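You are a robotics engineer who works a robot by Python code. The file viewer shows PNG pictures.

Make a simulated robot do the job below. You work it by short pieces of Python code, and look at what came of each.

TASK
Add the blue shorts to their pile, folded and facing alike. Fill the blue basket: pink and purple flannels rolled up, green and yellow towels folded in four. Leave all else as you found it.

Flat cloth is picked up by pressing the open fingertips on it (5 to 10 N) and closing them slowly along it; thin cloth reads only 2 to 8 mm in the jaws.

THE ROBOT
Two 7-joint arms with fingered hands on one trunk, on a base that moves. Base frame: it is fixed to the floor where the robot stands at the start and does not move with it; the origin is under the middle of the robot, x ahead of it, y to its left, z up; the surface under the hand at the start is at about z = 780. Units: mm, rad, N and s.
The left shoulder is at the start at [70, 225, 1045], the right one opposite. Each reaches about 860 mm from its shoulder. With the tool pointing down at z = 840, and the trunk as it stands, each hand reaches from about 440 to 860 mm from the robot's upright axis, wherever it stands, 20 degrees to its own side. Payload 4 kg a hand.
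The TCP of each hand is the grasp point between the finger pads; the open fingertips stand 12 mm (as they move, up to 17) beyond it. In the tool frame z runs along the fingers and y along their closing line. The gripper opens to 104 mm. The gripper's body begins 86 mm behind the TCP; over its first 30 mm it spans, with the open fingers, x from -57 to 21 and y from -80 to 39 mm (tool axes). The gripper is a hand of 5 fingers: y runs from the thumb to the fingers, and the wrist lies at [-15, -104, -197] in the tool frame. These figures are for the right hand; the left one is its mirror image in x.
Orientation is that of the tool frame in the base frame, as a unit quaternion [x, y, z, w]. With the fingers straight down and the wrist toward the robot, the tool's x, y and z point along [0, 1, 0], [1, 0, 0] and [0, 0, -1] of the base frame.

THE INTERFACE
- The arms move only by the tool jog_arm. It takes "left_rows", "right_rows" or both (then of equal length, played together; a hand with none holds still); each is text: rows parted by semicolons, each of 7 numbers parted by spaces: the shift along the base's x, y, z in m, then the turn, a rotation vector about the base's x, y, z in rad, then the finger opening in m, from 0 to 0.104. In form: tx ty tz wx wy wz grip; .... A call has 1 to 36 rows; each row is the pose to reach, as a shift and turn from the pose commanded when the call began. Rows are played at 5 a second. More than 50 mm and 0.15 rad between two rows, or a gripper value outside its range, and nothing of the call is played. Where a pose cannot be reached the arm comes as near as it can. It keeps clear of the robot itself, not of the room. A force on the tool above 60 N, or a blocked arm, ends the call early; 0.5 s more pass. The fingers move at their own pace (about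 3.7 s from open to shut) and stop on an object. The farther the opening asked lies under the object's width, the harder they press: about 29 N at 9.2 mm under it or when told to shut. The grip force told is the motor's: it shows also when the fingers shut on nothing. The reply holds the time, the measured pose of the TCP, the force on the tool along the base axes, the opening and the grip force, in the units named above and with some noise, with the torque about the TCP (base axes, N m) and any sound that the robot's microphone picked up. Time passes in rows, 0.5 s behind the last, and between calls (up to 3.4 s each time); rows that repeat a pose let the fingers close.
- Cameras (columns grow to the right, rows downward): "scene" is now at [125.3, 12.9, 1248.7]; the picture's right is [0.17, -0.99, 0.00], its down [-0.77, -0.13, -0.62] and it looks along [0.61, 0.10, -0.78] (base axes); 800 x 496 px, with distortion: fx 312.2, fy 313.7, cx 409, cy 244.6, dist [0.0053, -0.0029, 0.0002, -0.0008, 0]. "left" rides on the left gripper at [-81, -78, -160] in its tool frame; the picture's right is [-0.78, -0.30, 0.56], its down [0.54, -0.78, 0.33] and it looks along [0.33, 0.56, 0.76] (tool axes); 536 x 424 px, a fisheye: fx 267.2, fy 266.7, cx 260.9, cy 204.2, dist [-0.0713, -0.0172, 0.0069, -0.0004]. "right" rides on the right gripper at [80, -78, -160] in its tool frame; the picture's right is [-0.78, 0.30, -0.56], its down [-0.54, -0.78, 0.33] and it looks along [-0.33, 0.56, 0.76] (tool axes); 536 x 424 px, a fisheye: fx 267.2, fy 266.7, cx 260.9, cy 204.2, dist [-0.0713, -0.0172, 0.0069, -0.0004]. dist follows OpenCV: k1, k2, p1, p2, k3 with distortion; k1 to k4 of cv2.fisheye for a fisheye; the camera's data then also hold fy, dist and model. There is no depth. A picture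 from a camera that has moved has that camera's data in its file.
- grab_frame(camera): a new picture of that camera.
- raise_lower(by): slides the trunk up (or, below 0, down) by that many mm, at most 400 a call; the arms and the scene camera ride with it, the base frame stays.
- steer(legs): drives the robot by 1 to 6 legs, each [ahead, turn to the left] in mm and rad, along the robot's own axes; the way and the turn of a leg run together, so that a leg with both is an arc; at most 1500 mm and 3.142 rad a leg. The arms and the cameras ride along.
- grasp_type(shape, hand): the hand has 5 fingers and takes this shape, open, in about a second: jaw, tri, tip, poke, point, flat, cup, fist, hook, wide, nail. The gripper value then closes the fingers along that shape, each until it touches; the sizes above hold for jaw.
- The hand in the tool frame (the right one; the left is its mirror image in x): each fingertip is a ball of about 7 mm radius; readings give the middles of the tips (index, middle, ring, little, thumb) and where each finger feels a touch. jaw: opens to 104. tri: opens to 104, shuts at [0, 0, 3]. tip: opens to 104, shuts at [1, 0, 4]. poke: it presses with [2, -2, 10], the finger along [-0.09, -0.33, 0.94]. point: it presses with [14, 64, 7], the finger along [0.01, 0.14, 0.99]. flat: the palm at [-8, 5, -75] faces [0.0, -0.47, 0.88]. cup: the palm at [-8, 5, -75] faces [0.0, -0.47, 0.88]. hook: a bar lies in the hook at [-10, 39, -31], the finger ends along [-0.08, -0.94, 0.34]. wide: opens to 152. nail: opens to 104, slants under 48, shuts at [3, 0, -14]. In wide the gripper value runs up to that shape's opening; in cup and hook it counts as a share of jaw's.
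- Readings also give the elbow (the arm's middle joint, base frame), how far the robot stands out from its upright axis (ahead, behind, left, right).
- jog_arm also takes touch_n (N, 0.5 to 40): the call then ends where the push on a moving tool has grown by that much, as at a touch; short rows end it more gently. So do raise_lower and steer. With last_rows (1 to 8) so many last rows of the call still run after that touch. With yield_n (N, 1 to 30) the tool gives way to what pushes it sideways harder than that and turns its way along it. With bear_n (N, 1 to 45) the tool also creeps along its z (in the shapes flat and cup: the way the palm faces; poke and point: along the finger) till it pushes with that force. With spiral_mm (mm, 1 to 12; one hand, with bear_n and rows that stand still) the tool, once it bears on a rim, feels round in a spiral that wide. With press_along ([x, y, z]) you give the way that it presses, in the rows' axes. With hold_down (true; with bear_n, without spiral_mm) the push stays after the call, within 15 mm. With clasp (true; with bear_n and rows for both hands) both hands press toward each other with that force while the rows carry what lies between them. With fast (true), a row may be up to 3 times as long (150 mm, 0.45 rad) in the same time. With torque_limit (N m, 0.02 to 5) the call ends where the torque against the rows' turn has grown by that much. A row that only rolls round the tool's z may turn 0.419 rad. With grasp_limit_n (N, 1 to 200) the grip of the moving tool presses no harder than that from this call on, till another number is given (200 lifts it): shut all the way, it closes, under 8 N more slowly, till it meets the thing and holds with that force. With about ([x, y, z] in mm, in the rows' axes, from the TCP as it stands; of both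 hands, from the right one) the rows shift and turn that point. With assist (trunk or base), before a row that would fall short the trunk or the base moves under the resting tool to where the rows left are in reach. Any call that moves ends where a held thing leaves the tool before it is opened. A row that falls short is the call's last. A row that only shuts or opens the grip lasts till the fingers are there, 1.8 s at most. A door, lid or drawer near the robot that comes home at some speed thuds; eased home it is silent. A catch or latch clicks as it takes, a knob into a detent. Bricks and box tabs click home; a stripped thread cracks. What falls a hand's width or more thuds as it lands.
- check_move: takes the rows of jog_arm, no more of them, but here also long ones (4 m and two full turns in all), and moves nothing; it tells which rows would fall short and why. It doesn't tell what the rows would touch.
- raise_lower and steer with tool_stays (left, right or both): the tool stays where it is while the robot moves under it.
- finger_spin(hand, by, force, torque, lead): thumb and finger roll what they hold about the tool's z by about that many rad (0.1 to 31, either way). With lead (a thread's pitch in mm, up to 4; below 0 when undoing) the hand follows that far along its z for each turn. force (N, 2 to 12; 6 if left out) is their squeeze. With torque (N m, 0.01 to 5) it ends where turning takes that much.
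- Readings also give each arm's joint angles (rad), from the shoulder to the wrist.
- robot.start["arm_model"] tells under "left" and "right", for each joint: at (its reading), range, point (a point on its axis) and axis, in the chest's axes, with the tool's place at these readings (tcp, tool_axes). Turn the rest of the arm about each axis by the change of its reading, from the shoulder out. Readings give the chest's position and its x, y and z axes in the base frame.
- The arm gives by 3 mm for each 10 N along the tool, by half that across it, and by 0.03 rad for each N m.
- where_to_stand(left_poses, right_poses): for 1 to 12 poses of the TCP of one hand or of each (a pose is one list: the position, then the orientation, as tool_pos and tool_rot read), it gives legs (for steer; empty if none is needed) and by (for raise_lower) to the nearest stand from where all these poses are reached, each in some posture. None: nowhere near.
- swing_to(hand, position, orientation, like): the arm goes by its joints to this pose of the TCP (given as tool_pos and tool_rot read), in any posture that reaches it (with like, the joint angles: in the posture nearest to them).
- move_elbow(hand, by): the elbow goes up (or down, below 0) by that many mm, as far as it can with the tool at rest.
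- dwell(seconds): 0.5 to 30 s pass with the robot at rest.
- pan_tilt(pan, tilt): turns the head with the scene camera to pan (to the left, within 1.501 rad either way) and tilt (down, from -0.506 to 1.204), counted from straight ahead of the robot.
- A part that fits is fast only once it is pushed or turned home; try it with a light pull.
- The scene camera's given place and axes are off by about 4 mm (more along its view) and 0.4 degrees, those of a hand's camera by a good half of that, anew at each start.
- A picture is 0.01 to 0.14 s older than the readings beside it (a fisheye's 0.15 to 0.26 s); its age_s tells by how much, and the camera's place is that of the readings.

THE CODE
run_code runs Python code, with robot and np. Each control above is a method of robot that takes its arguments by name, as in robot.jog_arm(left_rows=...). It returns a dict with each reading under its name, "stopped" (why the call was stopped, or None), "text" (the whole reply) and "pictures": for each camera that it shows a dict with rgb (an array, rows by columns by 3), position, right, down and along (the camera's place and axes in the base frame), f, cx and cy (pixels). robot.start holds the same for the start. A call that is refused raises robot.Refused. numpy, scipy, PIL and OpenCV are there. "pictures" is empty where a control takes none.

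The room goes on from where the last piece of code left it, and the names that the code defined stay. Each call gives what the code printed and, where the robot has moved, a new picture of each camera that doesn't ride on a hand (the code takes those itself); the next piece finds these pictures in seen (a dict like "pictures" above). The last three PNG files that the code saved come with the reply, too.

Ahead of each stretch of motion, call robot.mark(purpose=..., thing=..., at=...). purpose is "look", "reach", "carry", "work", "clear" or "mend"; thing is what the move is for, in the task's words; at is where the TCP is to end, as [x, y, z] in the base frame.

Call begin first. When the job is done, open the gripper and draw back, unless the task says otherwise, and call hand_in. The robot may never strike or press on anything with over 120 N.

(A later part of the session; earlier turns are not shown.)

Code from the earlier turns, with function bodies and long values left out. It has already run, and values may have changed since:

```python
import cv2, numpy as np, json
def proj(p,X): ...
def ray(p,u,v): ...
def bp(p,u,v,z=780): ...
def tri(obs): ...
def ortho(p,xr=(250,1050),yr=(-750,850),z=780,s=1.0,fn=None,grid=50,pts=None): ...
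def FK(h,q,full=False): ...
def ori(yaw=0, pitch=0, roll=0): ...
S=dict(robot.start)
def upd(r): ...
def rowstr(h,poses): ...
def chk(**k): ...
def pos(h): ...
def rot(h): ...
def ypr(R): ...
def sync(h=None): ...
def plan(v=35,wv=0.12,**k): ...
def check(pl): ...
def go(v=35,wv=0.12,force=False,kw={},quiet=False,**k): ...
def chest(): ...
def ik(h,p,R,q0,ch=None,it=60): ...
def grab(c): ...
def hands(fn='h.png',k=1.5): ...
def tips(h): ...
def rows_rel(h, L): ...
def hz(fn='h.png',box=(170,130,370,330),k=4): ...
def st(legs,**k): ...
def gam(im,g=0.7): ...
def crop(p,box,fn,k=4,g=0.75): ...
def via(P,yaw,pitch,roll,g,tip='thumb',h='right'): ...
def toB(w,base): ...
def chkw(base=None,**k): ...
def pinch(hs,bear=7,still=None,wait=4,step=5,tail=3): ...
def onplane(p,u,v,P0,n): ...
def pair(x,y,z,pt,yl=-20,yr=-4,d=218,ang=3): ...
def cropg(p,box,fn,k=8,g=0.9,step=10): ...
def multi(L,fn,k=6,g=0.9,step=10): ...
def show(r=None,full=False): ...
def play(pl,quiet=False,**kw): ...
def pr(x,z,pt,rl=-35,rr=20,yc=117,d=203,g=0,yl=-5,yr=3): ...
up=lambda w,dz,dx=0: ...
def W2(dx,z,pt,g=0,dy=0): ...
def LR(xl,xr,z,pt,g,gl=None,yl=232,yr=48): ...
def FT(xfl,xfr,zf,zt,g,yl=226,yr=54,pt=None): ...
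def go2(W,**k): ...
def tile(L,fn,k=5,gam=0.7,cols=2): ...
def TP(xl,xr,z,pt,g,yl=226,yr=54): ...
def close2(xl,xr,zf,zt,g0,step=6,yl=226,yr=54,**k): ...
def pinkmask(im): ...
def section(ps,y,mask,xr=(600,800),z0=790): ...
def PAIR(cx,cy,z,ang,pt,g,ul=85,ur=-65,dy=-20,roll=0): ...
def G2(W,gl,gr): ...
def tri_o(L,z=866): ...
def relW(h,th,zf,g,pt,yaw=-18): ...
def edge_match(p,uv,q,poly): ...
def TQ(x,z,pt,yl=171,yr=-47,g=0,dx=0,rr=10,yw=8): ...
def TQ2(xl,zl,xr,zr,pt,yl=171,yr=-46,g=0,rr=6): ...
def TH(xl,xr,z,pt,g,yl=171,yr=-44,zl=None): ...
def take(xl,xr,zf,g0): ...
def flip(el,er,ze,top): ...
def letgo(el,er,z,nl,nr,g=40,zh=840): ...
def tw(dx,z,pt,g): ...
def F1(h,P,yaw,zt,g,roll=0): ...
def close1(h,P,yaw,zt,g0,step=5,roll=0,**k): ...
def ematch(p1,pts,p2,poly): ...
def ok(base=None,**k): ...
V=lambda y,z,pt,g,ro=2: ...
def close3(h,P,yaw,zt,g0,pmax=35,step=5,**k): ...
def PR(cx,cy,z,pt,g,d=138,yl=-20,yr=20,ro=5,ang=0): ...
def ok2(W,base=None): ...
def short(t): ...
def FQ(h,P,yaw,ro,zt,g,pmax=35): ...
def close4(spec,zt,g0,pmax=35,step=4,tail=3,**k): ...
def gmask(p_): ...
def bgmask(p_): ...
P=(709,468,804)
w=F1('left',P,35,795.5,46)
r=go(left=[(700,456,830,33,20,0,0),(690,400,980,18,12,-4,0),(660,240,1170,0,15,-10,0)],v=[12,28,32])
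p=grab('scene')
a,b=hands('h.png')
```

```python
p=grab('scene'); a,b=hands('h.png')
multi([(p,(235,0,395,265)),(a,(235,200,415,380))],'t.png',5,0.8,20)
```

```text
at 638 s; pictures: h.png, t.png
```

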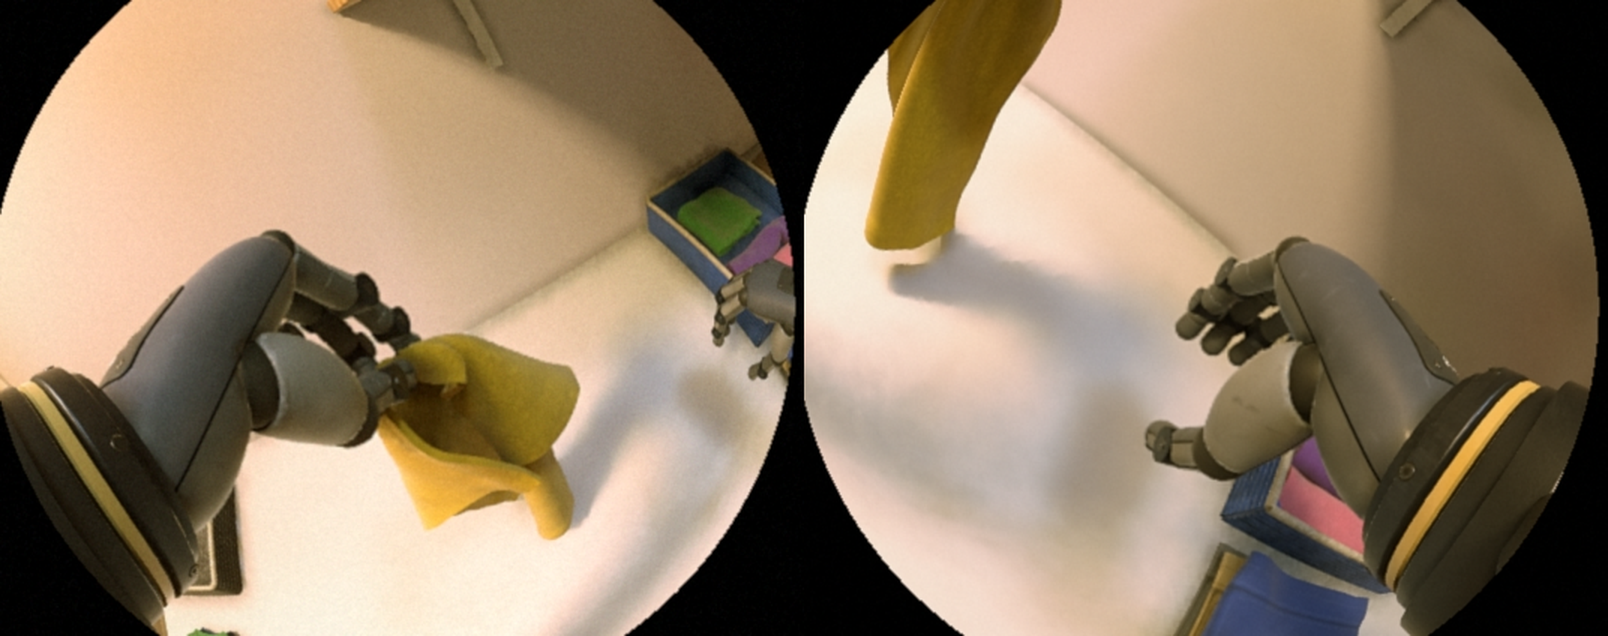

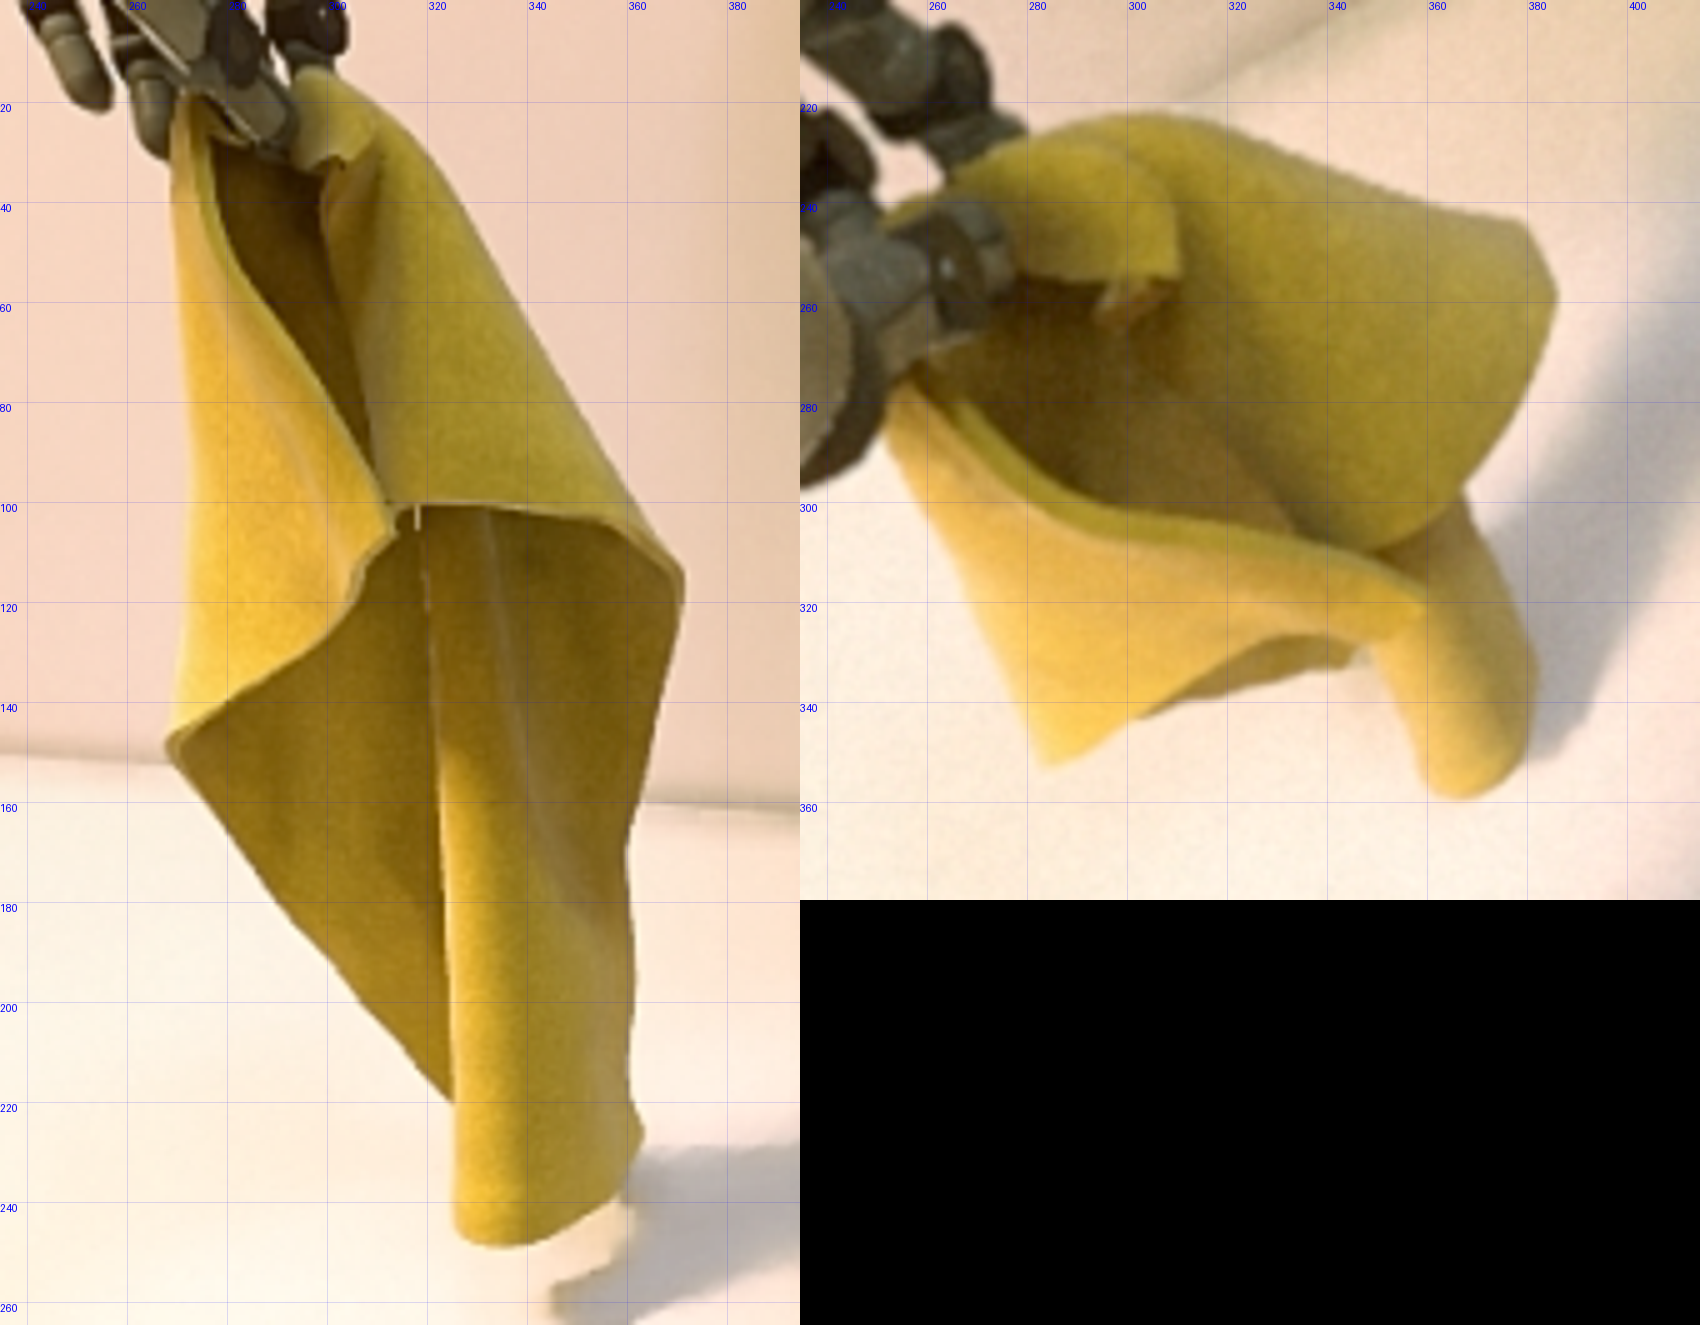

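```python
multi([(b,(25,60,155,190)),(p,(300,160,385,265))],'t.png',8,0.7,10)
print('P0',tri([(p,314,105),(a,360,321)]))
print('left fold',tri([(p,268,148),(a,284,353)]))
print('right fold',tri([(p,371,113),(a,380,245)]))
print('tube',tri([(p,335,249),(a,367,359),(b,52,166)]))
```

```text
P0 (array([ 603.3,  200.7, 1097. ]), [[0.2, -0.0], [-0.1, 0.2]])
left fold (array([ 624.9,  302.8, 1015.9]), [[0.3, -0.0], [-0.2, 0.2]])
right fold (array([ 683.7,  150.2, 1056.9]), [[0.3, -0.2], [-0.2, 0.4]])
tube (array([613.3, 224.9, 807.7]), [[1.5, 2.5], [0.4, -4.3], [-4.9, -2.3]])
at 638 s; pictures: t.png
```

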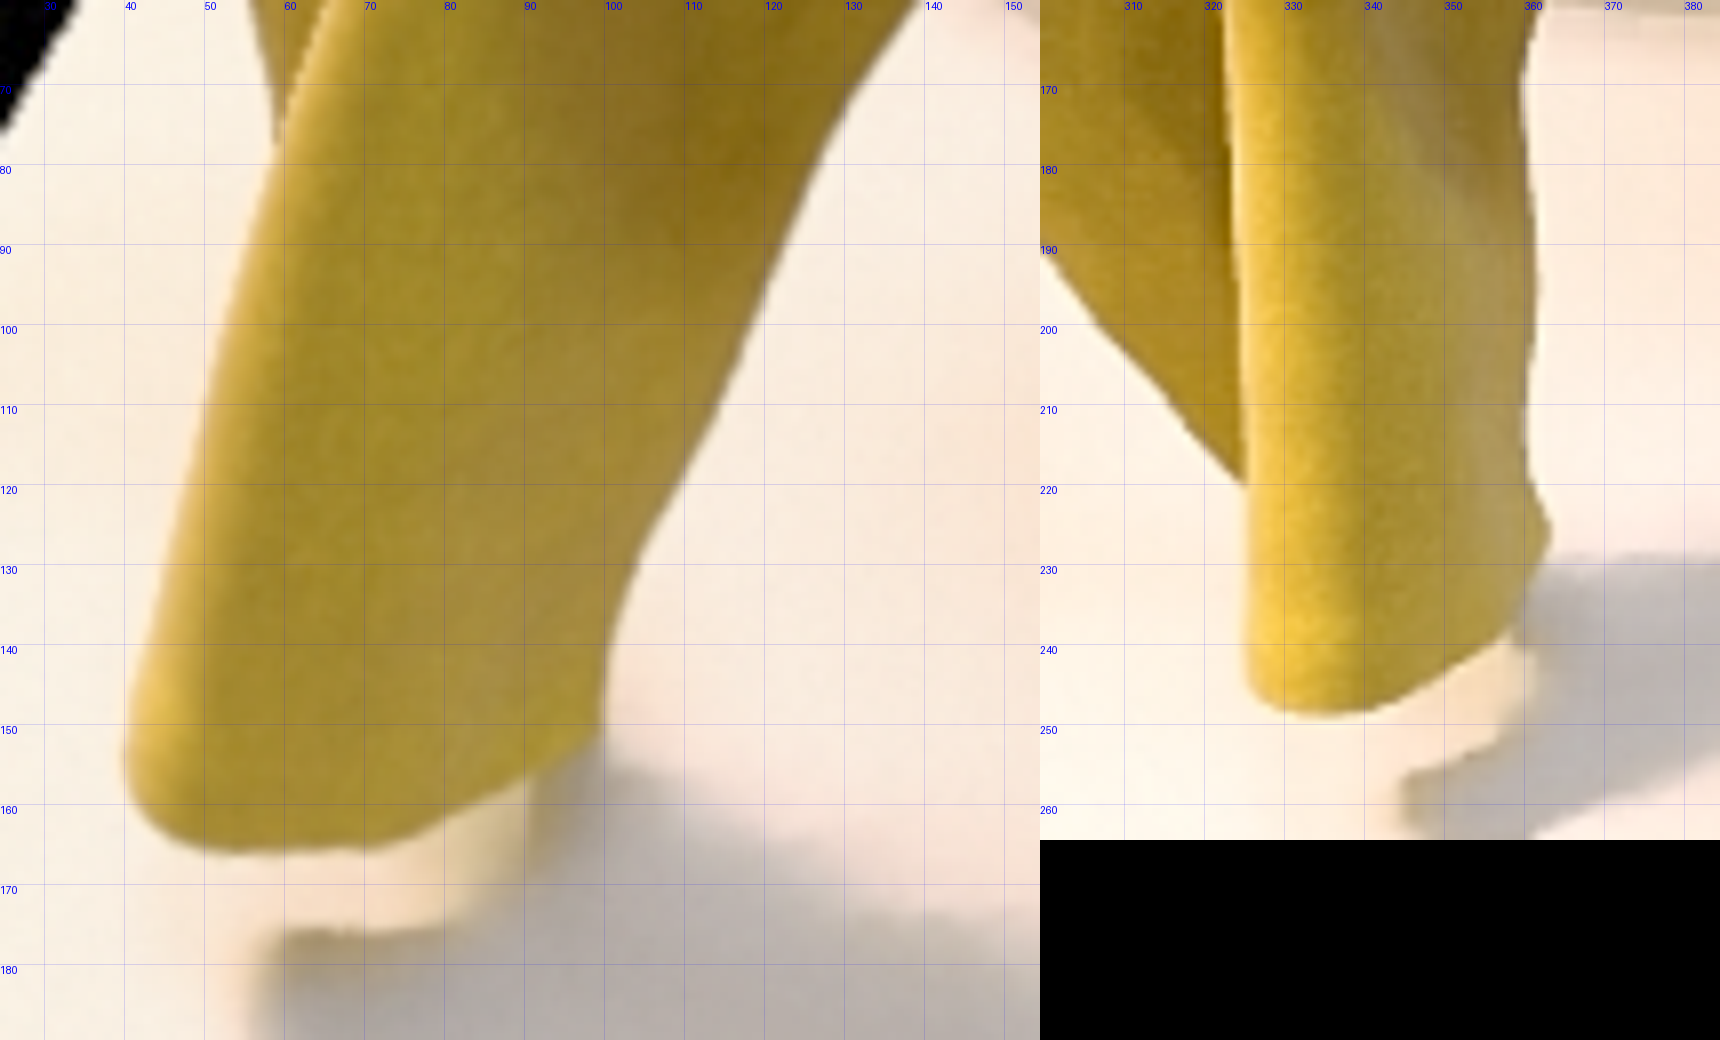

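```python
robot.mark(purpose='reach',thing='yellow towel',at=[660,75,895])
WL=[(660,228,1215,-20,17,-8,0),(660,215,1245,-48,20,-5,0)]
WR=[(648,10,925,18,10,30,44),(660,70,895,20,10,55,42)]
r=go(left=WL,right=WR,v=20,wv=0.1)
robot.dwell(seconds=1.5)
p=grab('scene'); a,b=hands('h.png')
tile([(p,(260,0,460,260))],'t.png',4,0.7,1)
```

```text
left [661.1, 216.1, 1244.9] ypr [-48.0, 20.0, -5.0] w 1.6 gf 29.3 F [1.0, 1.1, 0.6] elb [387.0, 425.0, 1153.0] q [1.92, 0.63, -0.92, 1.1, 1.85, -1.52, -0.21]
right [660.5, 70.3, 894.2] ypr [20.0, 10.0, 55.0] w 42.2 gf 0.0 F [0.7, -1.5, 0.2] elb [464.0, -395.1, 1060.0] q [1.64, 0.67, -1.88, 1.75, 1.35, -0.08, 1.27]
t 640.3 base [93.5, -6.2, 0.073] chest z 1047.8
at 642 s; pictures: scene, h.png, t.png
```

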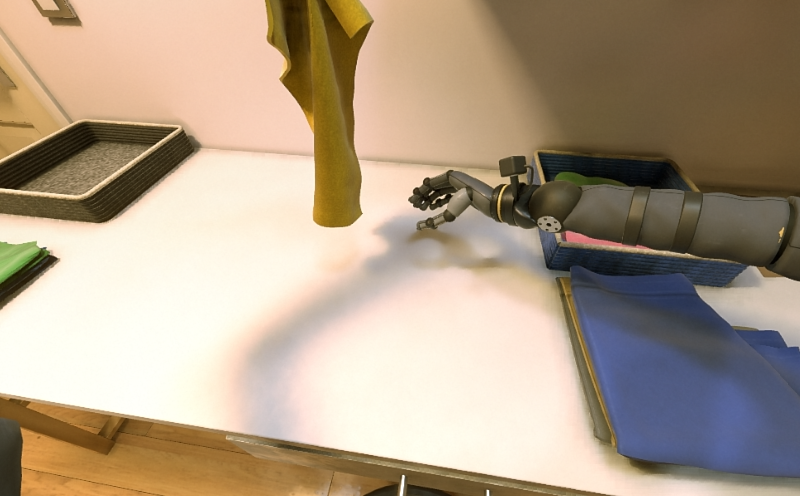

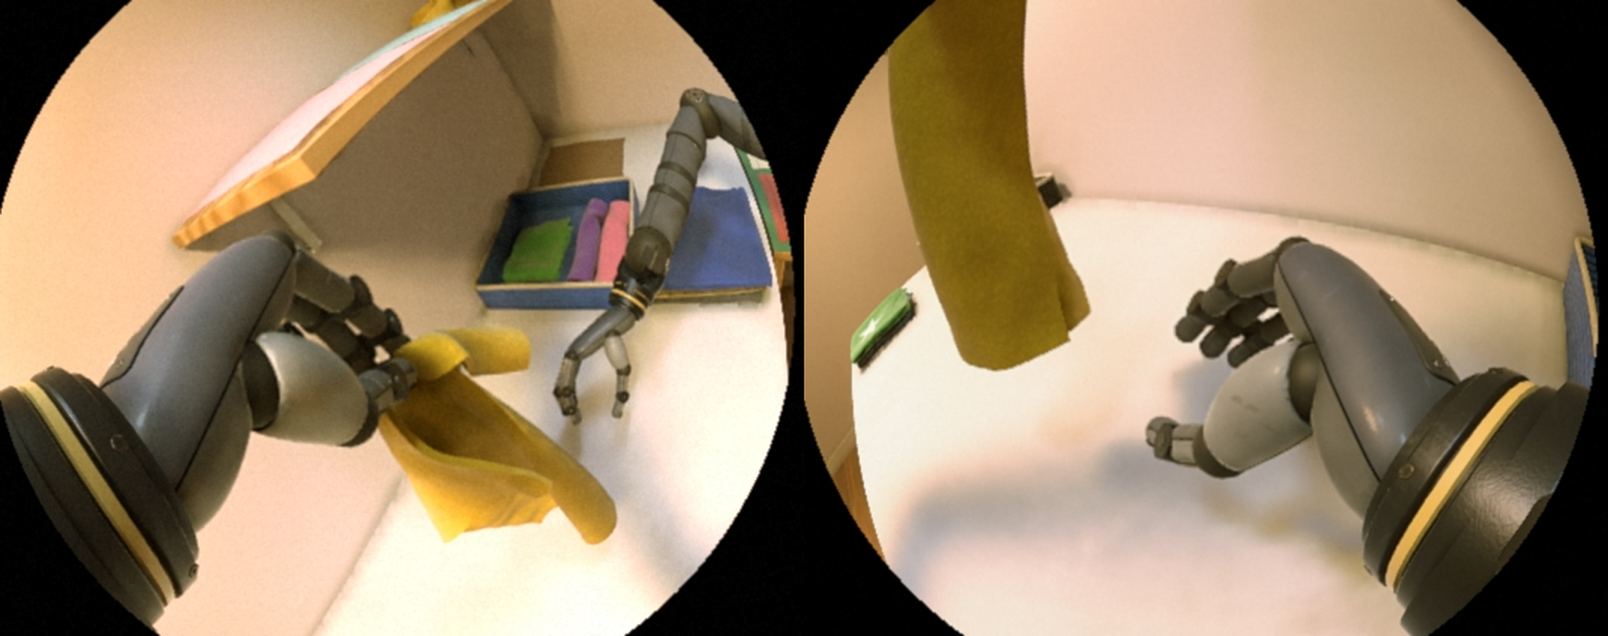

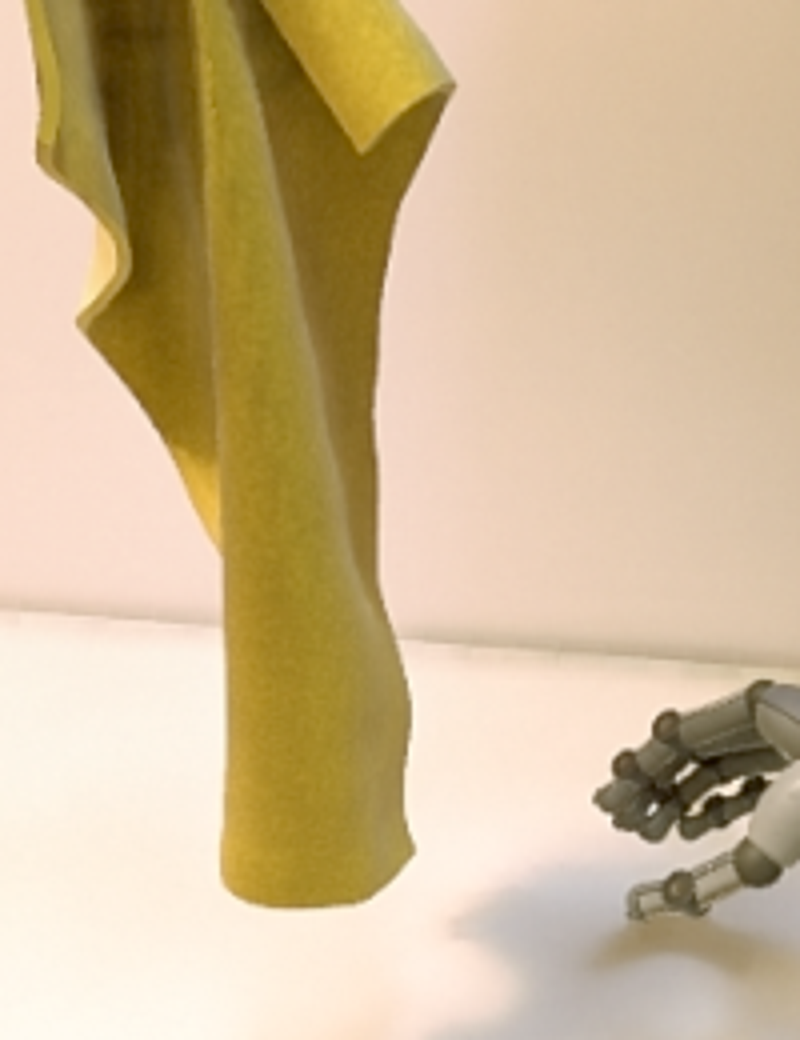

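```python
p=grab('scene'); b=grab('right'); a=grab('left')
multi([(b,(70,90,220,260)),(p,(295,130,385,240))],'t.png',7,0.65,10)
multi([(a,(280,210,430,380))],'t2.png',6,0.8,10)
```

```text
at 646 s; pictures: t.png, t2.png
```

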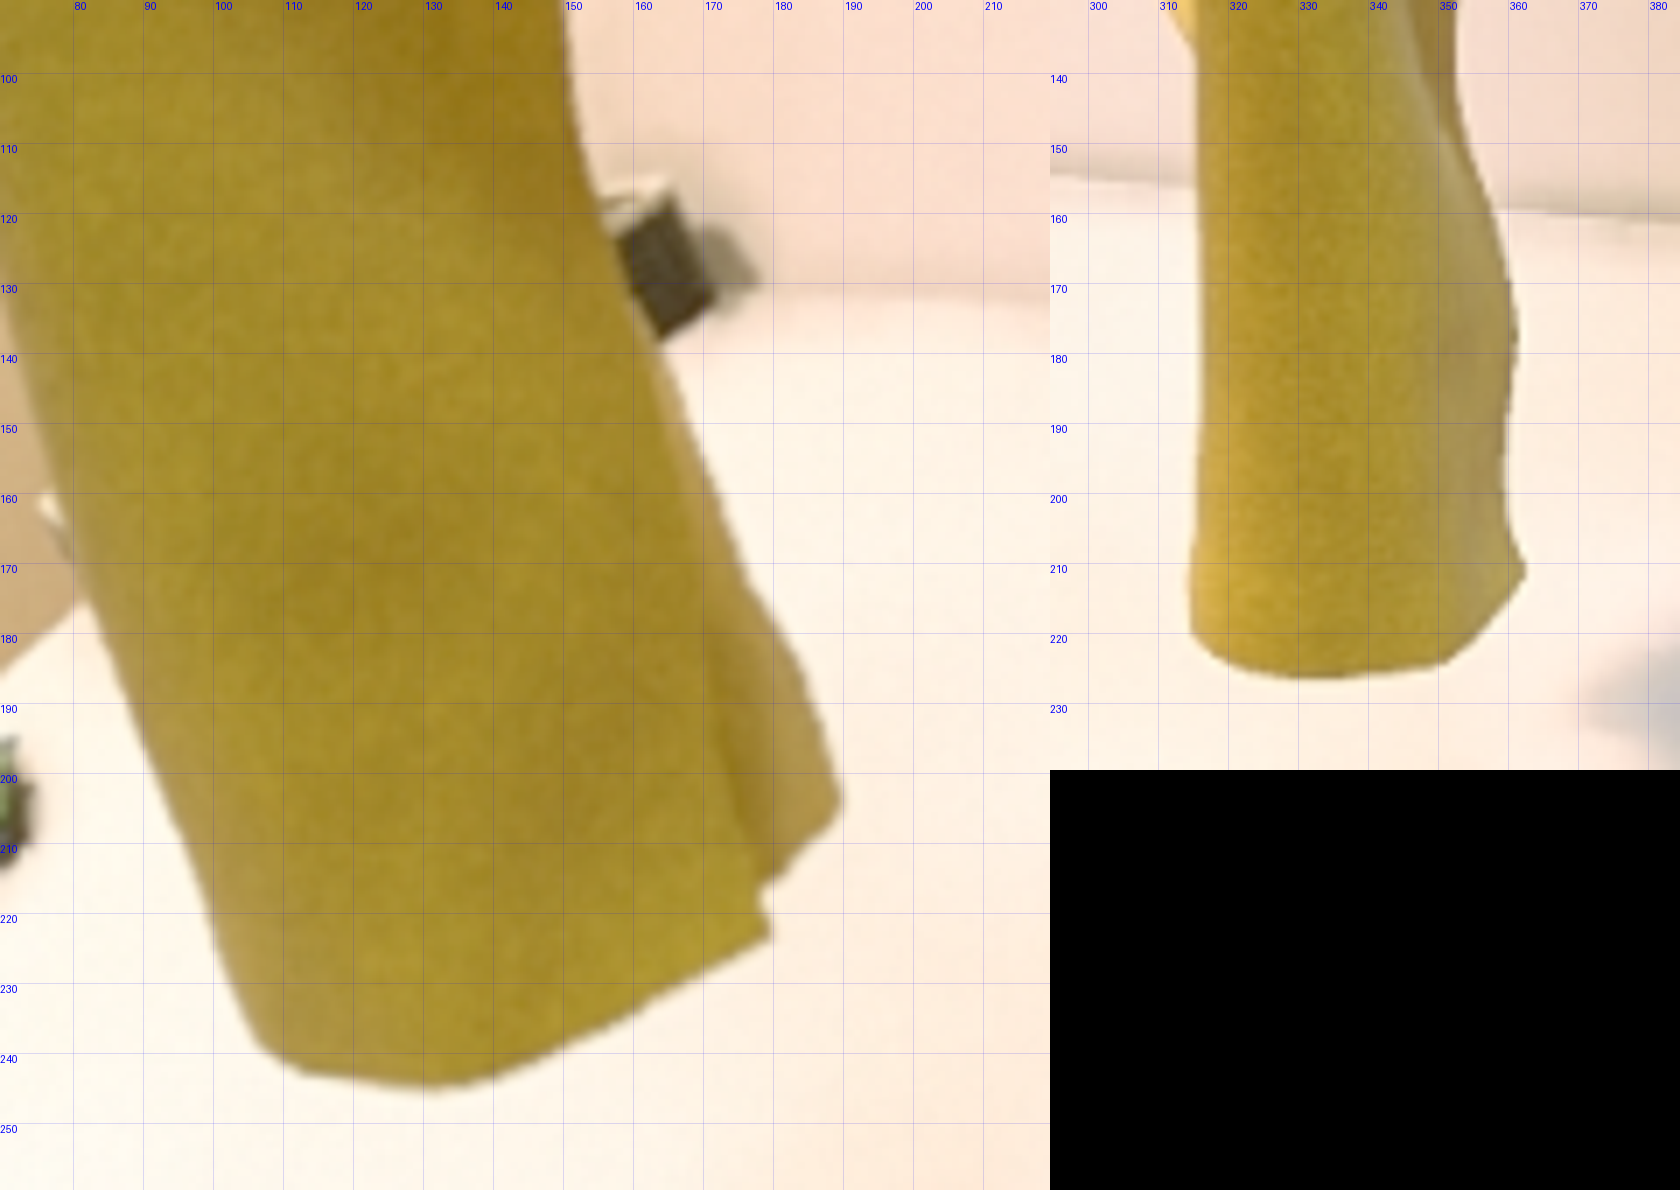

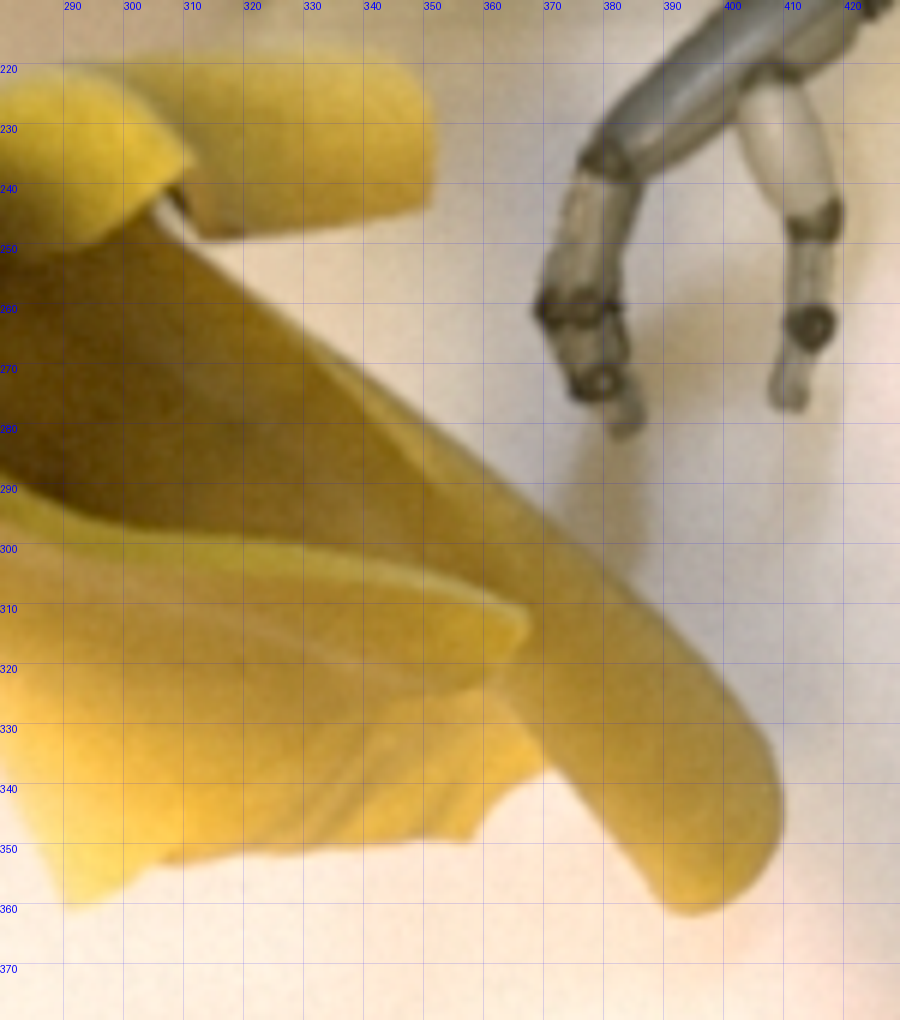

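```python
print('S',tri([(b,180,223),(p,362,211)]))
print('U',tri([(b,190,205),(a,358,350)]))
print('Q',tri([(a,351,244),(p,350,38)]))
ematch(b,[(165,231),(150,239),(135,245),(115,243)],p,[(362,211),(351,224),(335,226.5),(322,225),(315,220)])
ematch(b,[(176,205),(171,175),(160,135),(150,100)],p,[(362,211),(359,200),(361,177),(358,160),(352,140),(353,90)])
```

```text
S (array([652.3, 175.2, 885.6]), [[0.0, 0.3], [-0.0, -0.2]])
U (array([691.3, 229. , 860.3]), [[0.1, -0.2], [0.1, 0.1]])
Q (array([ 642.6,  155.7, 1162.6]), [[0.1, 0.5], [0.3, -0.3]])
(165, 231) [634.6 176.1 890. ] 0.0 [359. 215.]
(150, 239) [617.3 178.1 893.3] 0.0 [354. 220.]
(135, 245) [601.5 185.3 895.3] 0.0 [348. 225.]
(115, 243) [586.7 163.9 923.6] 0.1 [355. 219.]
(176, 205) [659.9 180.7 901.9] 0.3 [359. 201.]
(171, 175) [669.2 177.7 933.2] 0.6 [360. 184.]
(160, 135) [677.3 179.  973.2] 0.2 [358. 162.]
(150, 100) [ 686.   188.3 1007.1] 0.7 [352. 140.]
at 646 s; pictures: none, as the robot has not moved
```

```python
for yaw,pt,ro in ((45,0,70),(55,0,70),(65,0,70),(55,0,55),(65,0,50),(75,0,50)):
    T=np.array([639,177,905.]); z=ori(yaw,pt,ro).apply([0,0,1])
    print(yaw,pt,ro,ok(right=[(*(T-70*z),yaw,pt,ro),(*T,yaw,pt,ro)])[:170])
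```

```text
45 0 70 OK
55 0 70 OK
65 0 70 right hand would fall short: row 1, 2 (row 1: the arm is stretched; short by 15.0 mm and 0.14 rad; another posture of the arm reaches the last pose; with assist the robot
55 0 55 OK
65 0 50 right hand would fall short: row 1 (row 1: the arm is stretched; short by 3.0 mm and 0.017 rad; another posture of the arm reaches the last pose; with assist the robot lo
75 0 50 right hand would fall short: row 1, 2 (row 1: the arm is stretched; short by 19.0 mm and 0.157 rad; another posture of the arm reaches the last pose; with assist the robo
at 646 s; pictures: scene
```

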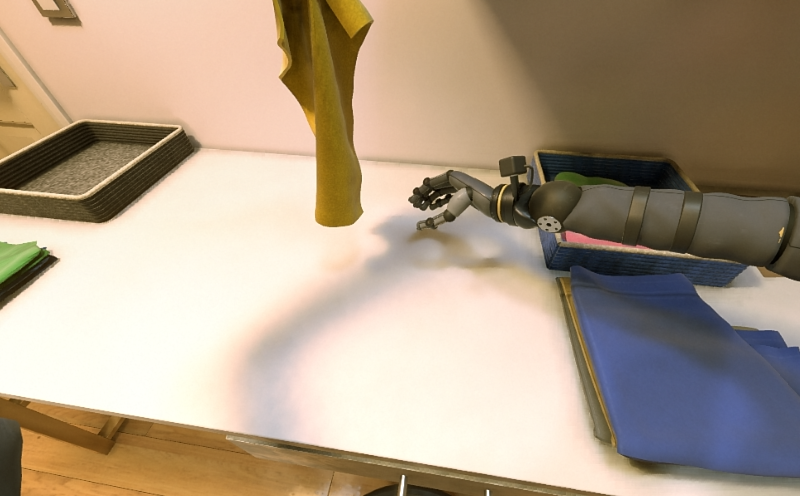

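```python
T=np.array([638,177,906.]); O=(55,0,76); z=ori(*O).apply([0,0,1])
robot.mark(purpose='reach',thing='yellow towel',at=[638,177,906])
r=go(right=[(*(T-52*z),*O,46)],v=20,wv=0.11)
p=grab('scene'); b=grab('right')
multi([(b,(100,90,330,340)),(p,(305,150,430,240))],'t.png',5,0.65,10)
print(tips('right'),proj(b,np.array([652.3,175.2,885.6])),proj(p,np.array([652.3,175.2,885.6])))
```

```text
left [660.5, 215.4, 1245.3] ypr [-48.0, 20.0, -5.0] w 1.6 gf 29.4 F [-0.2, 0.7, 0.2] elb [387.0, 425.0, 1154.0] q [1.92, 0.64, -0.92, 1.1, 1.86, -1.52, -0.2]
right [678.7, 147.2, 918.9] ypr [55.0, 0.0, 76.0] w 45.3 gf 0.1 F [0.8, -0.7, -0.1] elb [508.0, -177.0, 1038.0] q [1.58, -0.03, -2.3, 0.5, 0.54, 1.33, 2.7]
t 647.9 base [93.5, -6.2, 0.073] chest z 1048.2
[[691. 175. 924.]
 [695. 172. 907.]
 [701. 169. 892.]
 [715. 161. 880.]
 [659. 124. 918.]] [252.77772311 267.79063101] [361.85308825 211.09207871]
at 648 s; pictures: scene, t.png
```

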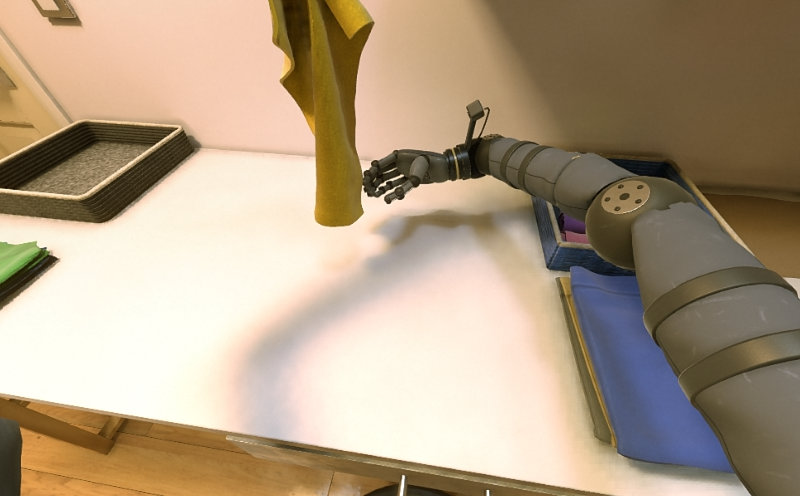

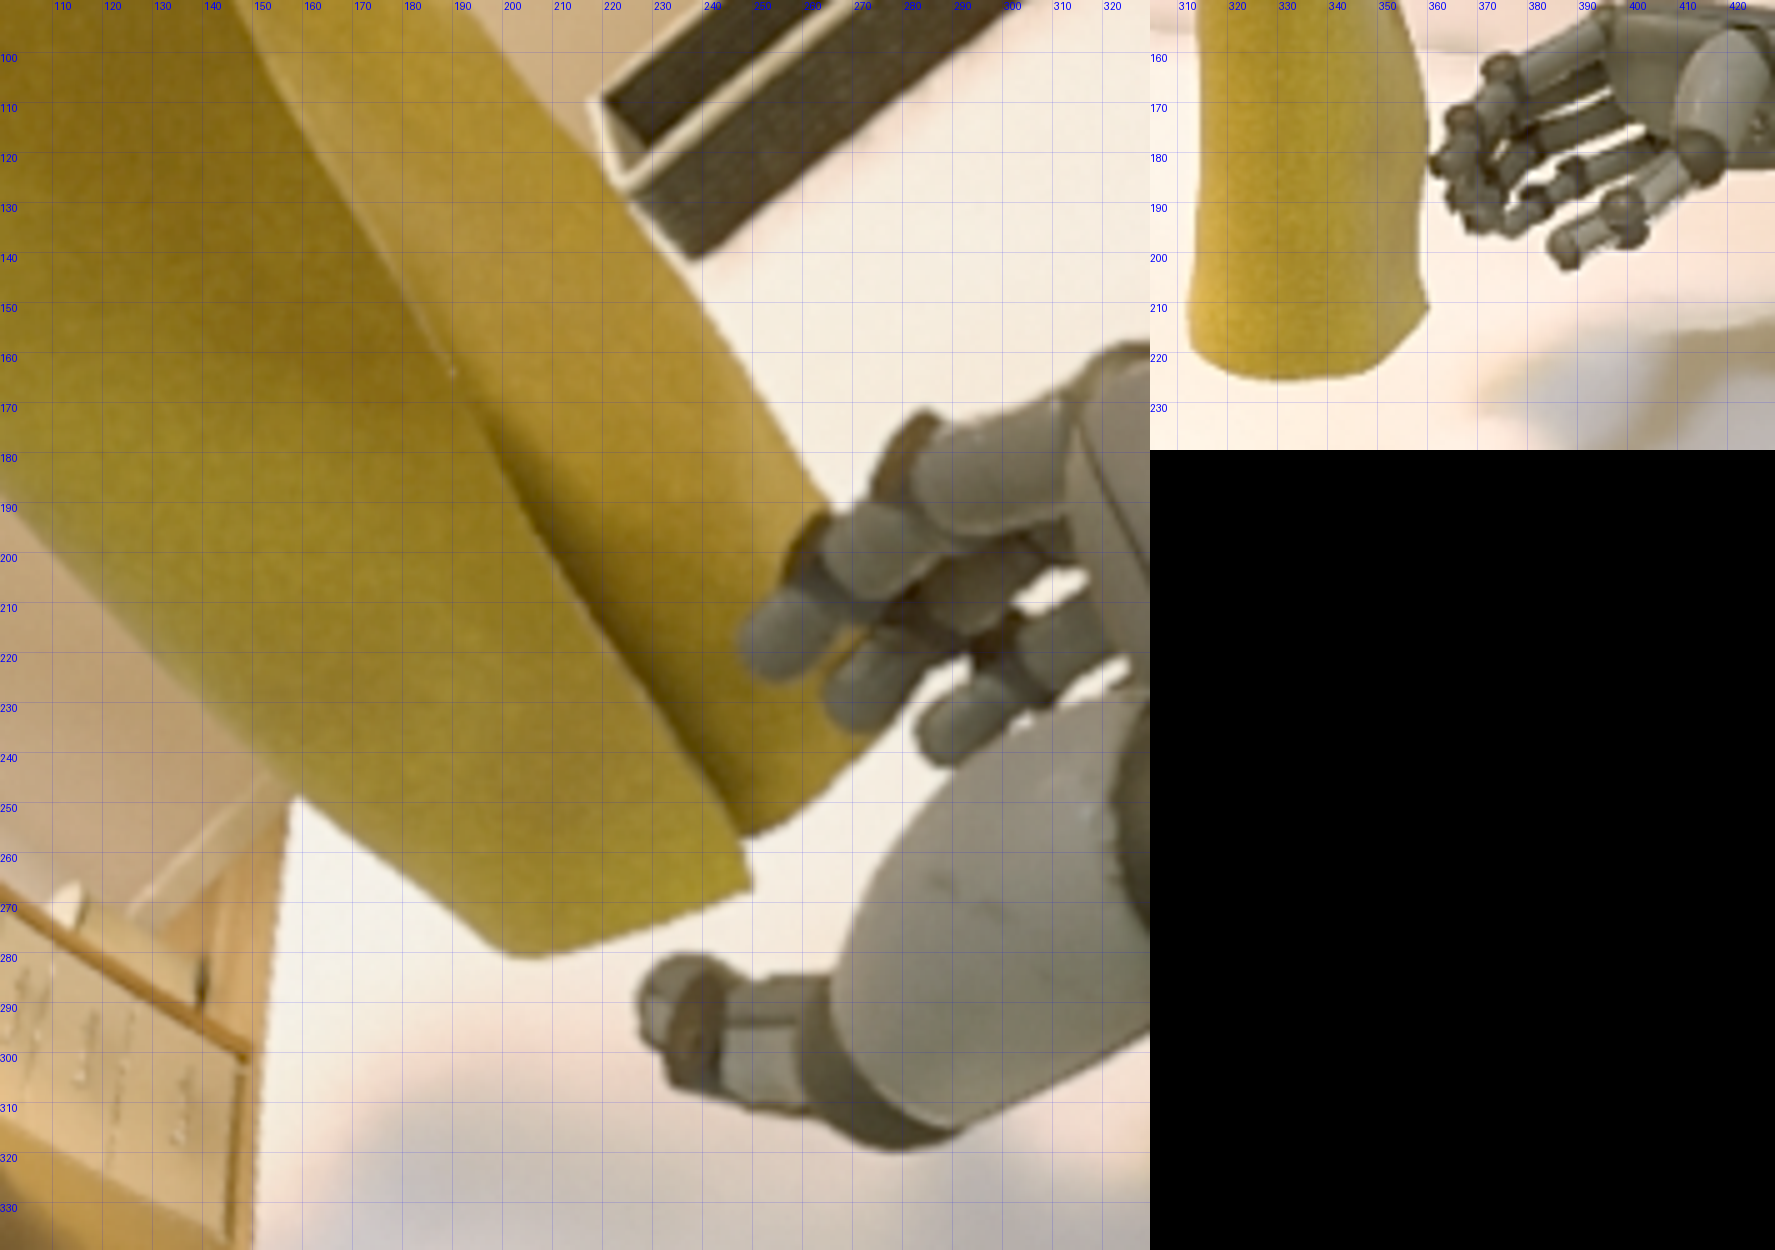

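```python
T=np.array([638,178,907.])
r=go(right=[(*(T-22*z),*O,42),(*T,*O,38)],v=[14,10],quiet=True)
r=play({'right':rows_rel('right',[(0,0,0,g) for g in (28,18,8,0,0,0,0)])})
p=grab('scene'); b=grab('right')
multi([(b,(100,90,330,340)),(p,(305,150,430,240))],'t.png',5,0.65,20)
```

```text
left [660.8, 216.2, 1244.9] ypr [-48.0, 20.0, -5.0] w 1.6 gf 29.3 F [-0.9, 0.9, -1.0] elb [387.0, 425.0, 1154.0] q [1.92, 0.64, -0.92, 1.1, 1.86, -1.52, -0.21]
right [638.5, 178.3, 907.7] ypr [55.0, -0.0, 76.0] w 3.7 gf 29.5 F [1.3, 0.4, 0.7] elb [510.0, -201.0, 1051.0] q [1.61, 0.05, -2.18, 0.82, 0.45, 1.1, 2.65]
t 653.9 base [93.5, -6.2, 0.073] chest z 1047.6
at 654 s; pictures: scene, t.png
```

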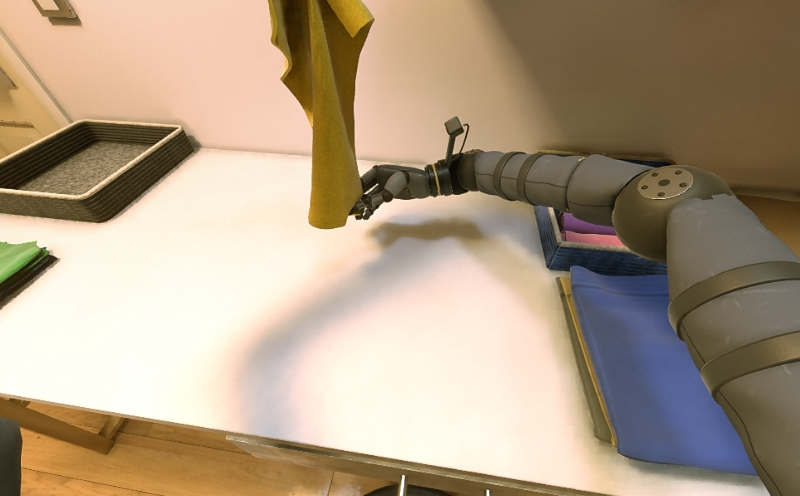

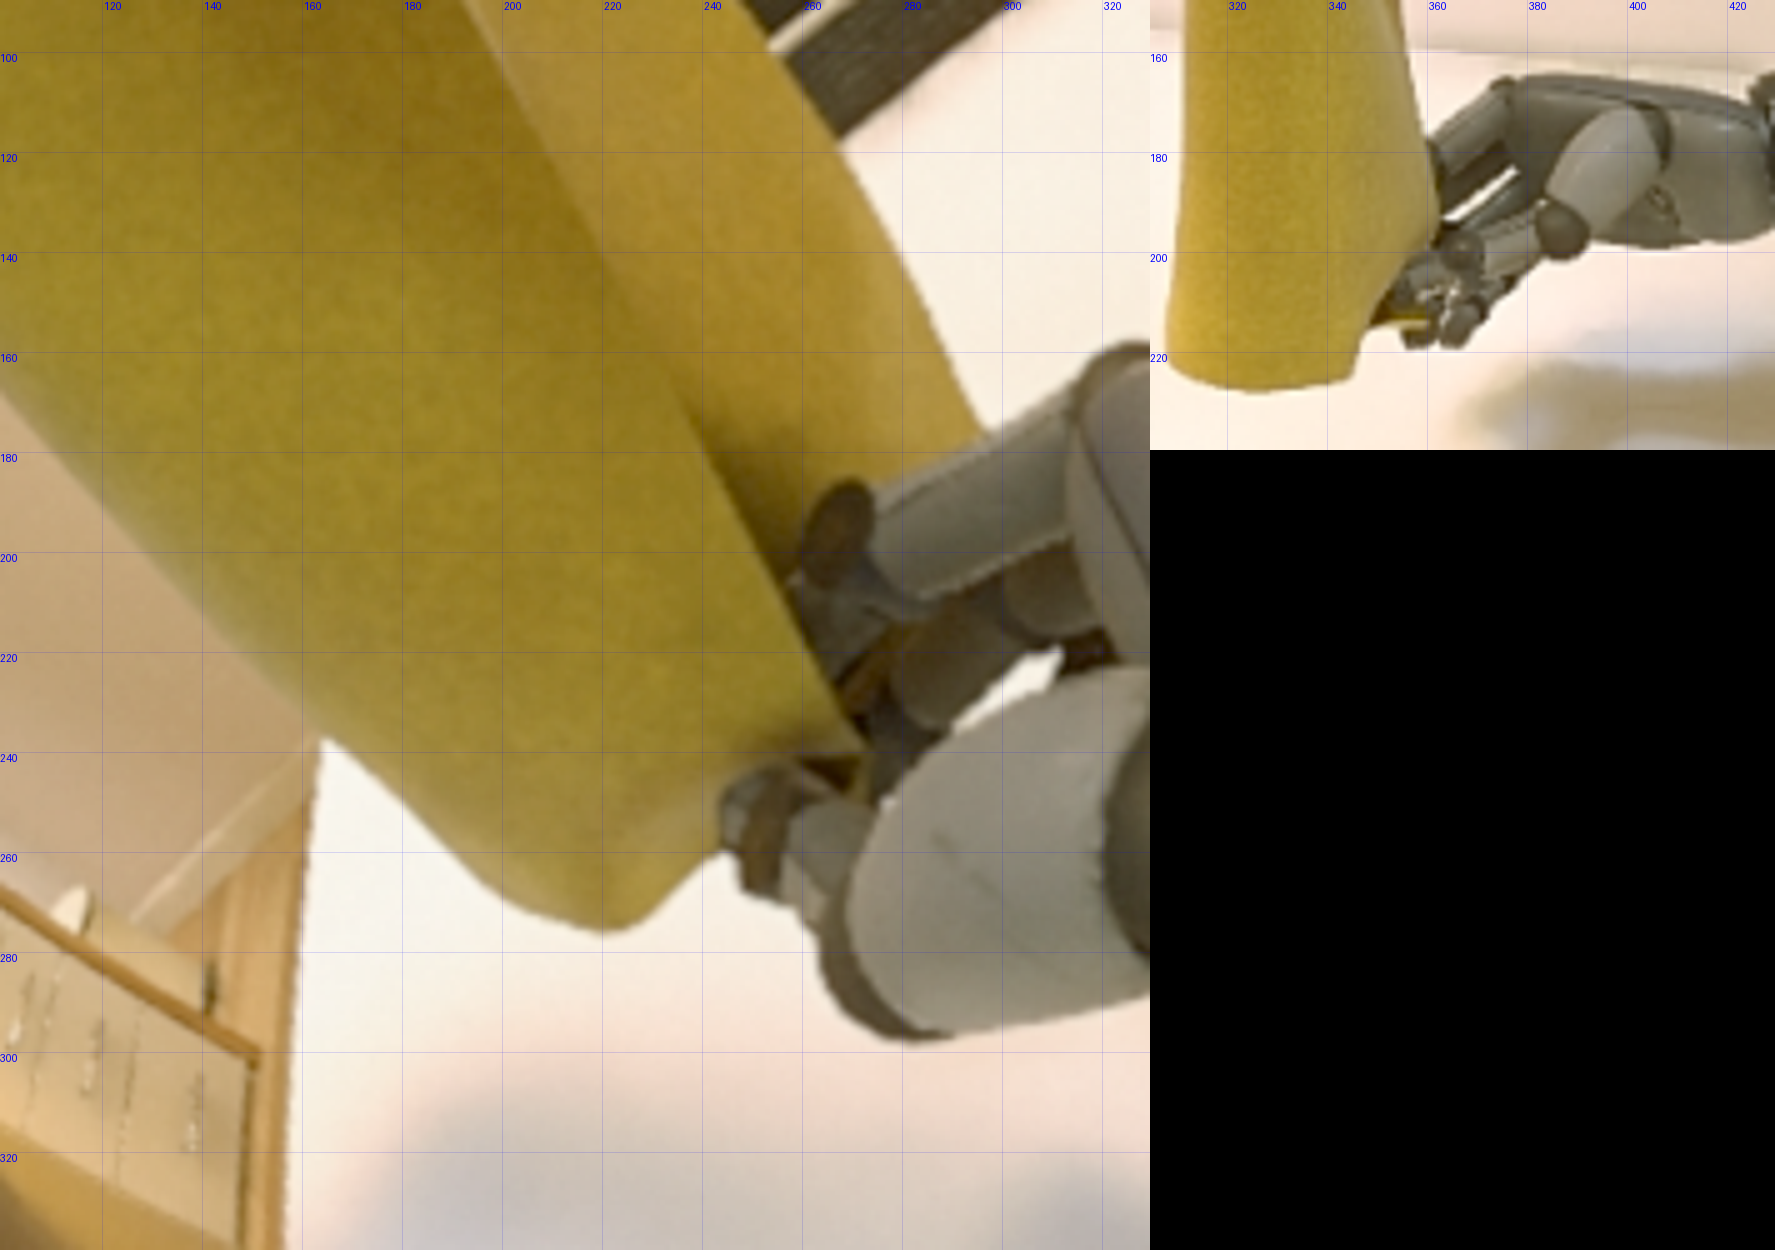

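```python
robot.mark(purpose='work',thing='yellow towel',at=[570,-45,1060])
W=[((645,245,1205,-35,15,-12,0),(625,95,925,40,0,68,0)),
   ((610,285,1130,-18,10,-24,0),(598,0,985,22,5,48,0)),
   ((575,305,1065,-8,6,-30,0),(575,-42,1062,10,8,28,0))]
for l,r_ in W: print(np.linalg.norm(np.array(l[:3])-r_[:3]))
r=go2(W,v=26,wv=0.12)
p=grab('scene'); a,b=hands('h.png')
```

```text
318.27660925679095
319.9906248626669
347.0129680573912
CHECK: right hand would fall short: row 10, 11, 12 (row 10: joint 3, 7 at its end (1 is at the shoulder); short by 22.0 mm and 0.105 rad; another posture of the arm reaches the last pose; with assist the robot looks for a place from which the rows are in reach)
Traceback (most recent call last):
  File "code242", line 6, in <module>
    r=go2(W,v=26,wv=0.12)
  File "code71", line 5, in go2
    def go2(W,**k): return go(left=[w[0] for w in W],right=[w[1] for w in W],**k)
                           ~~^^^^^^^^^^^^^^^^^^^^^^^^^^^^^^^^^^^^^^^^^^^^^^^^^^^^
  File "code5", line 67, in go
    if not force: raise RuntimeError('not reachable')
                  ^^^^^^^^^^^^^^^^^^^^^^^^^^^^^^^^^^^
RuntimeError: not reachable
at 654 s; pictures: scene
```

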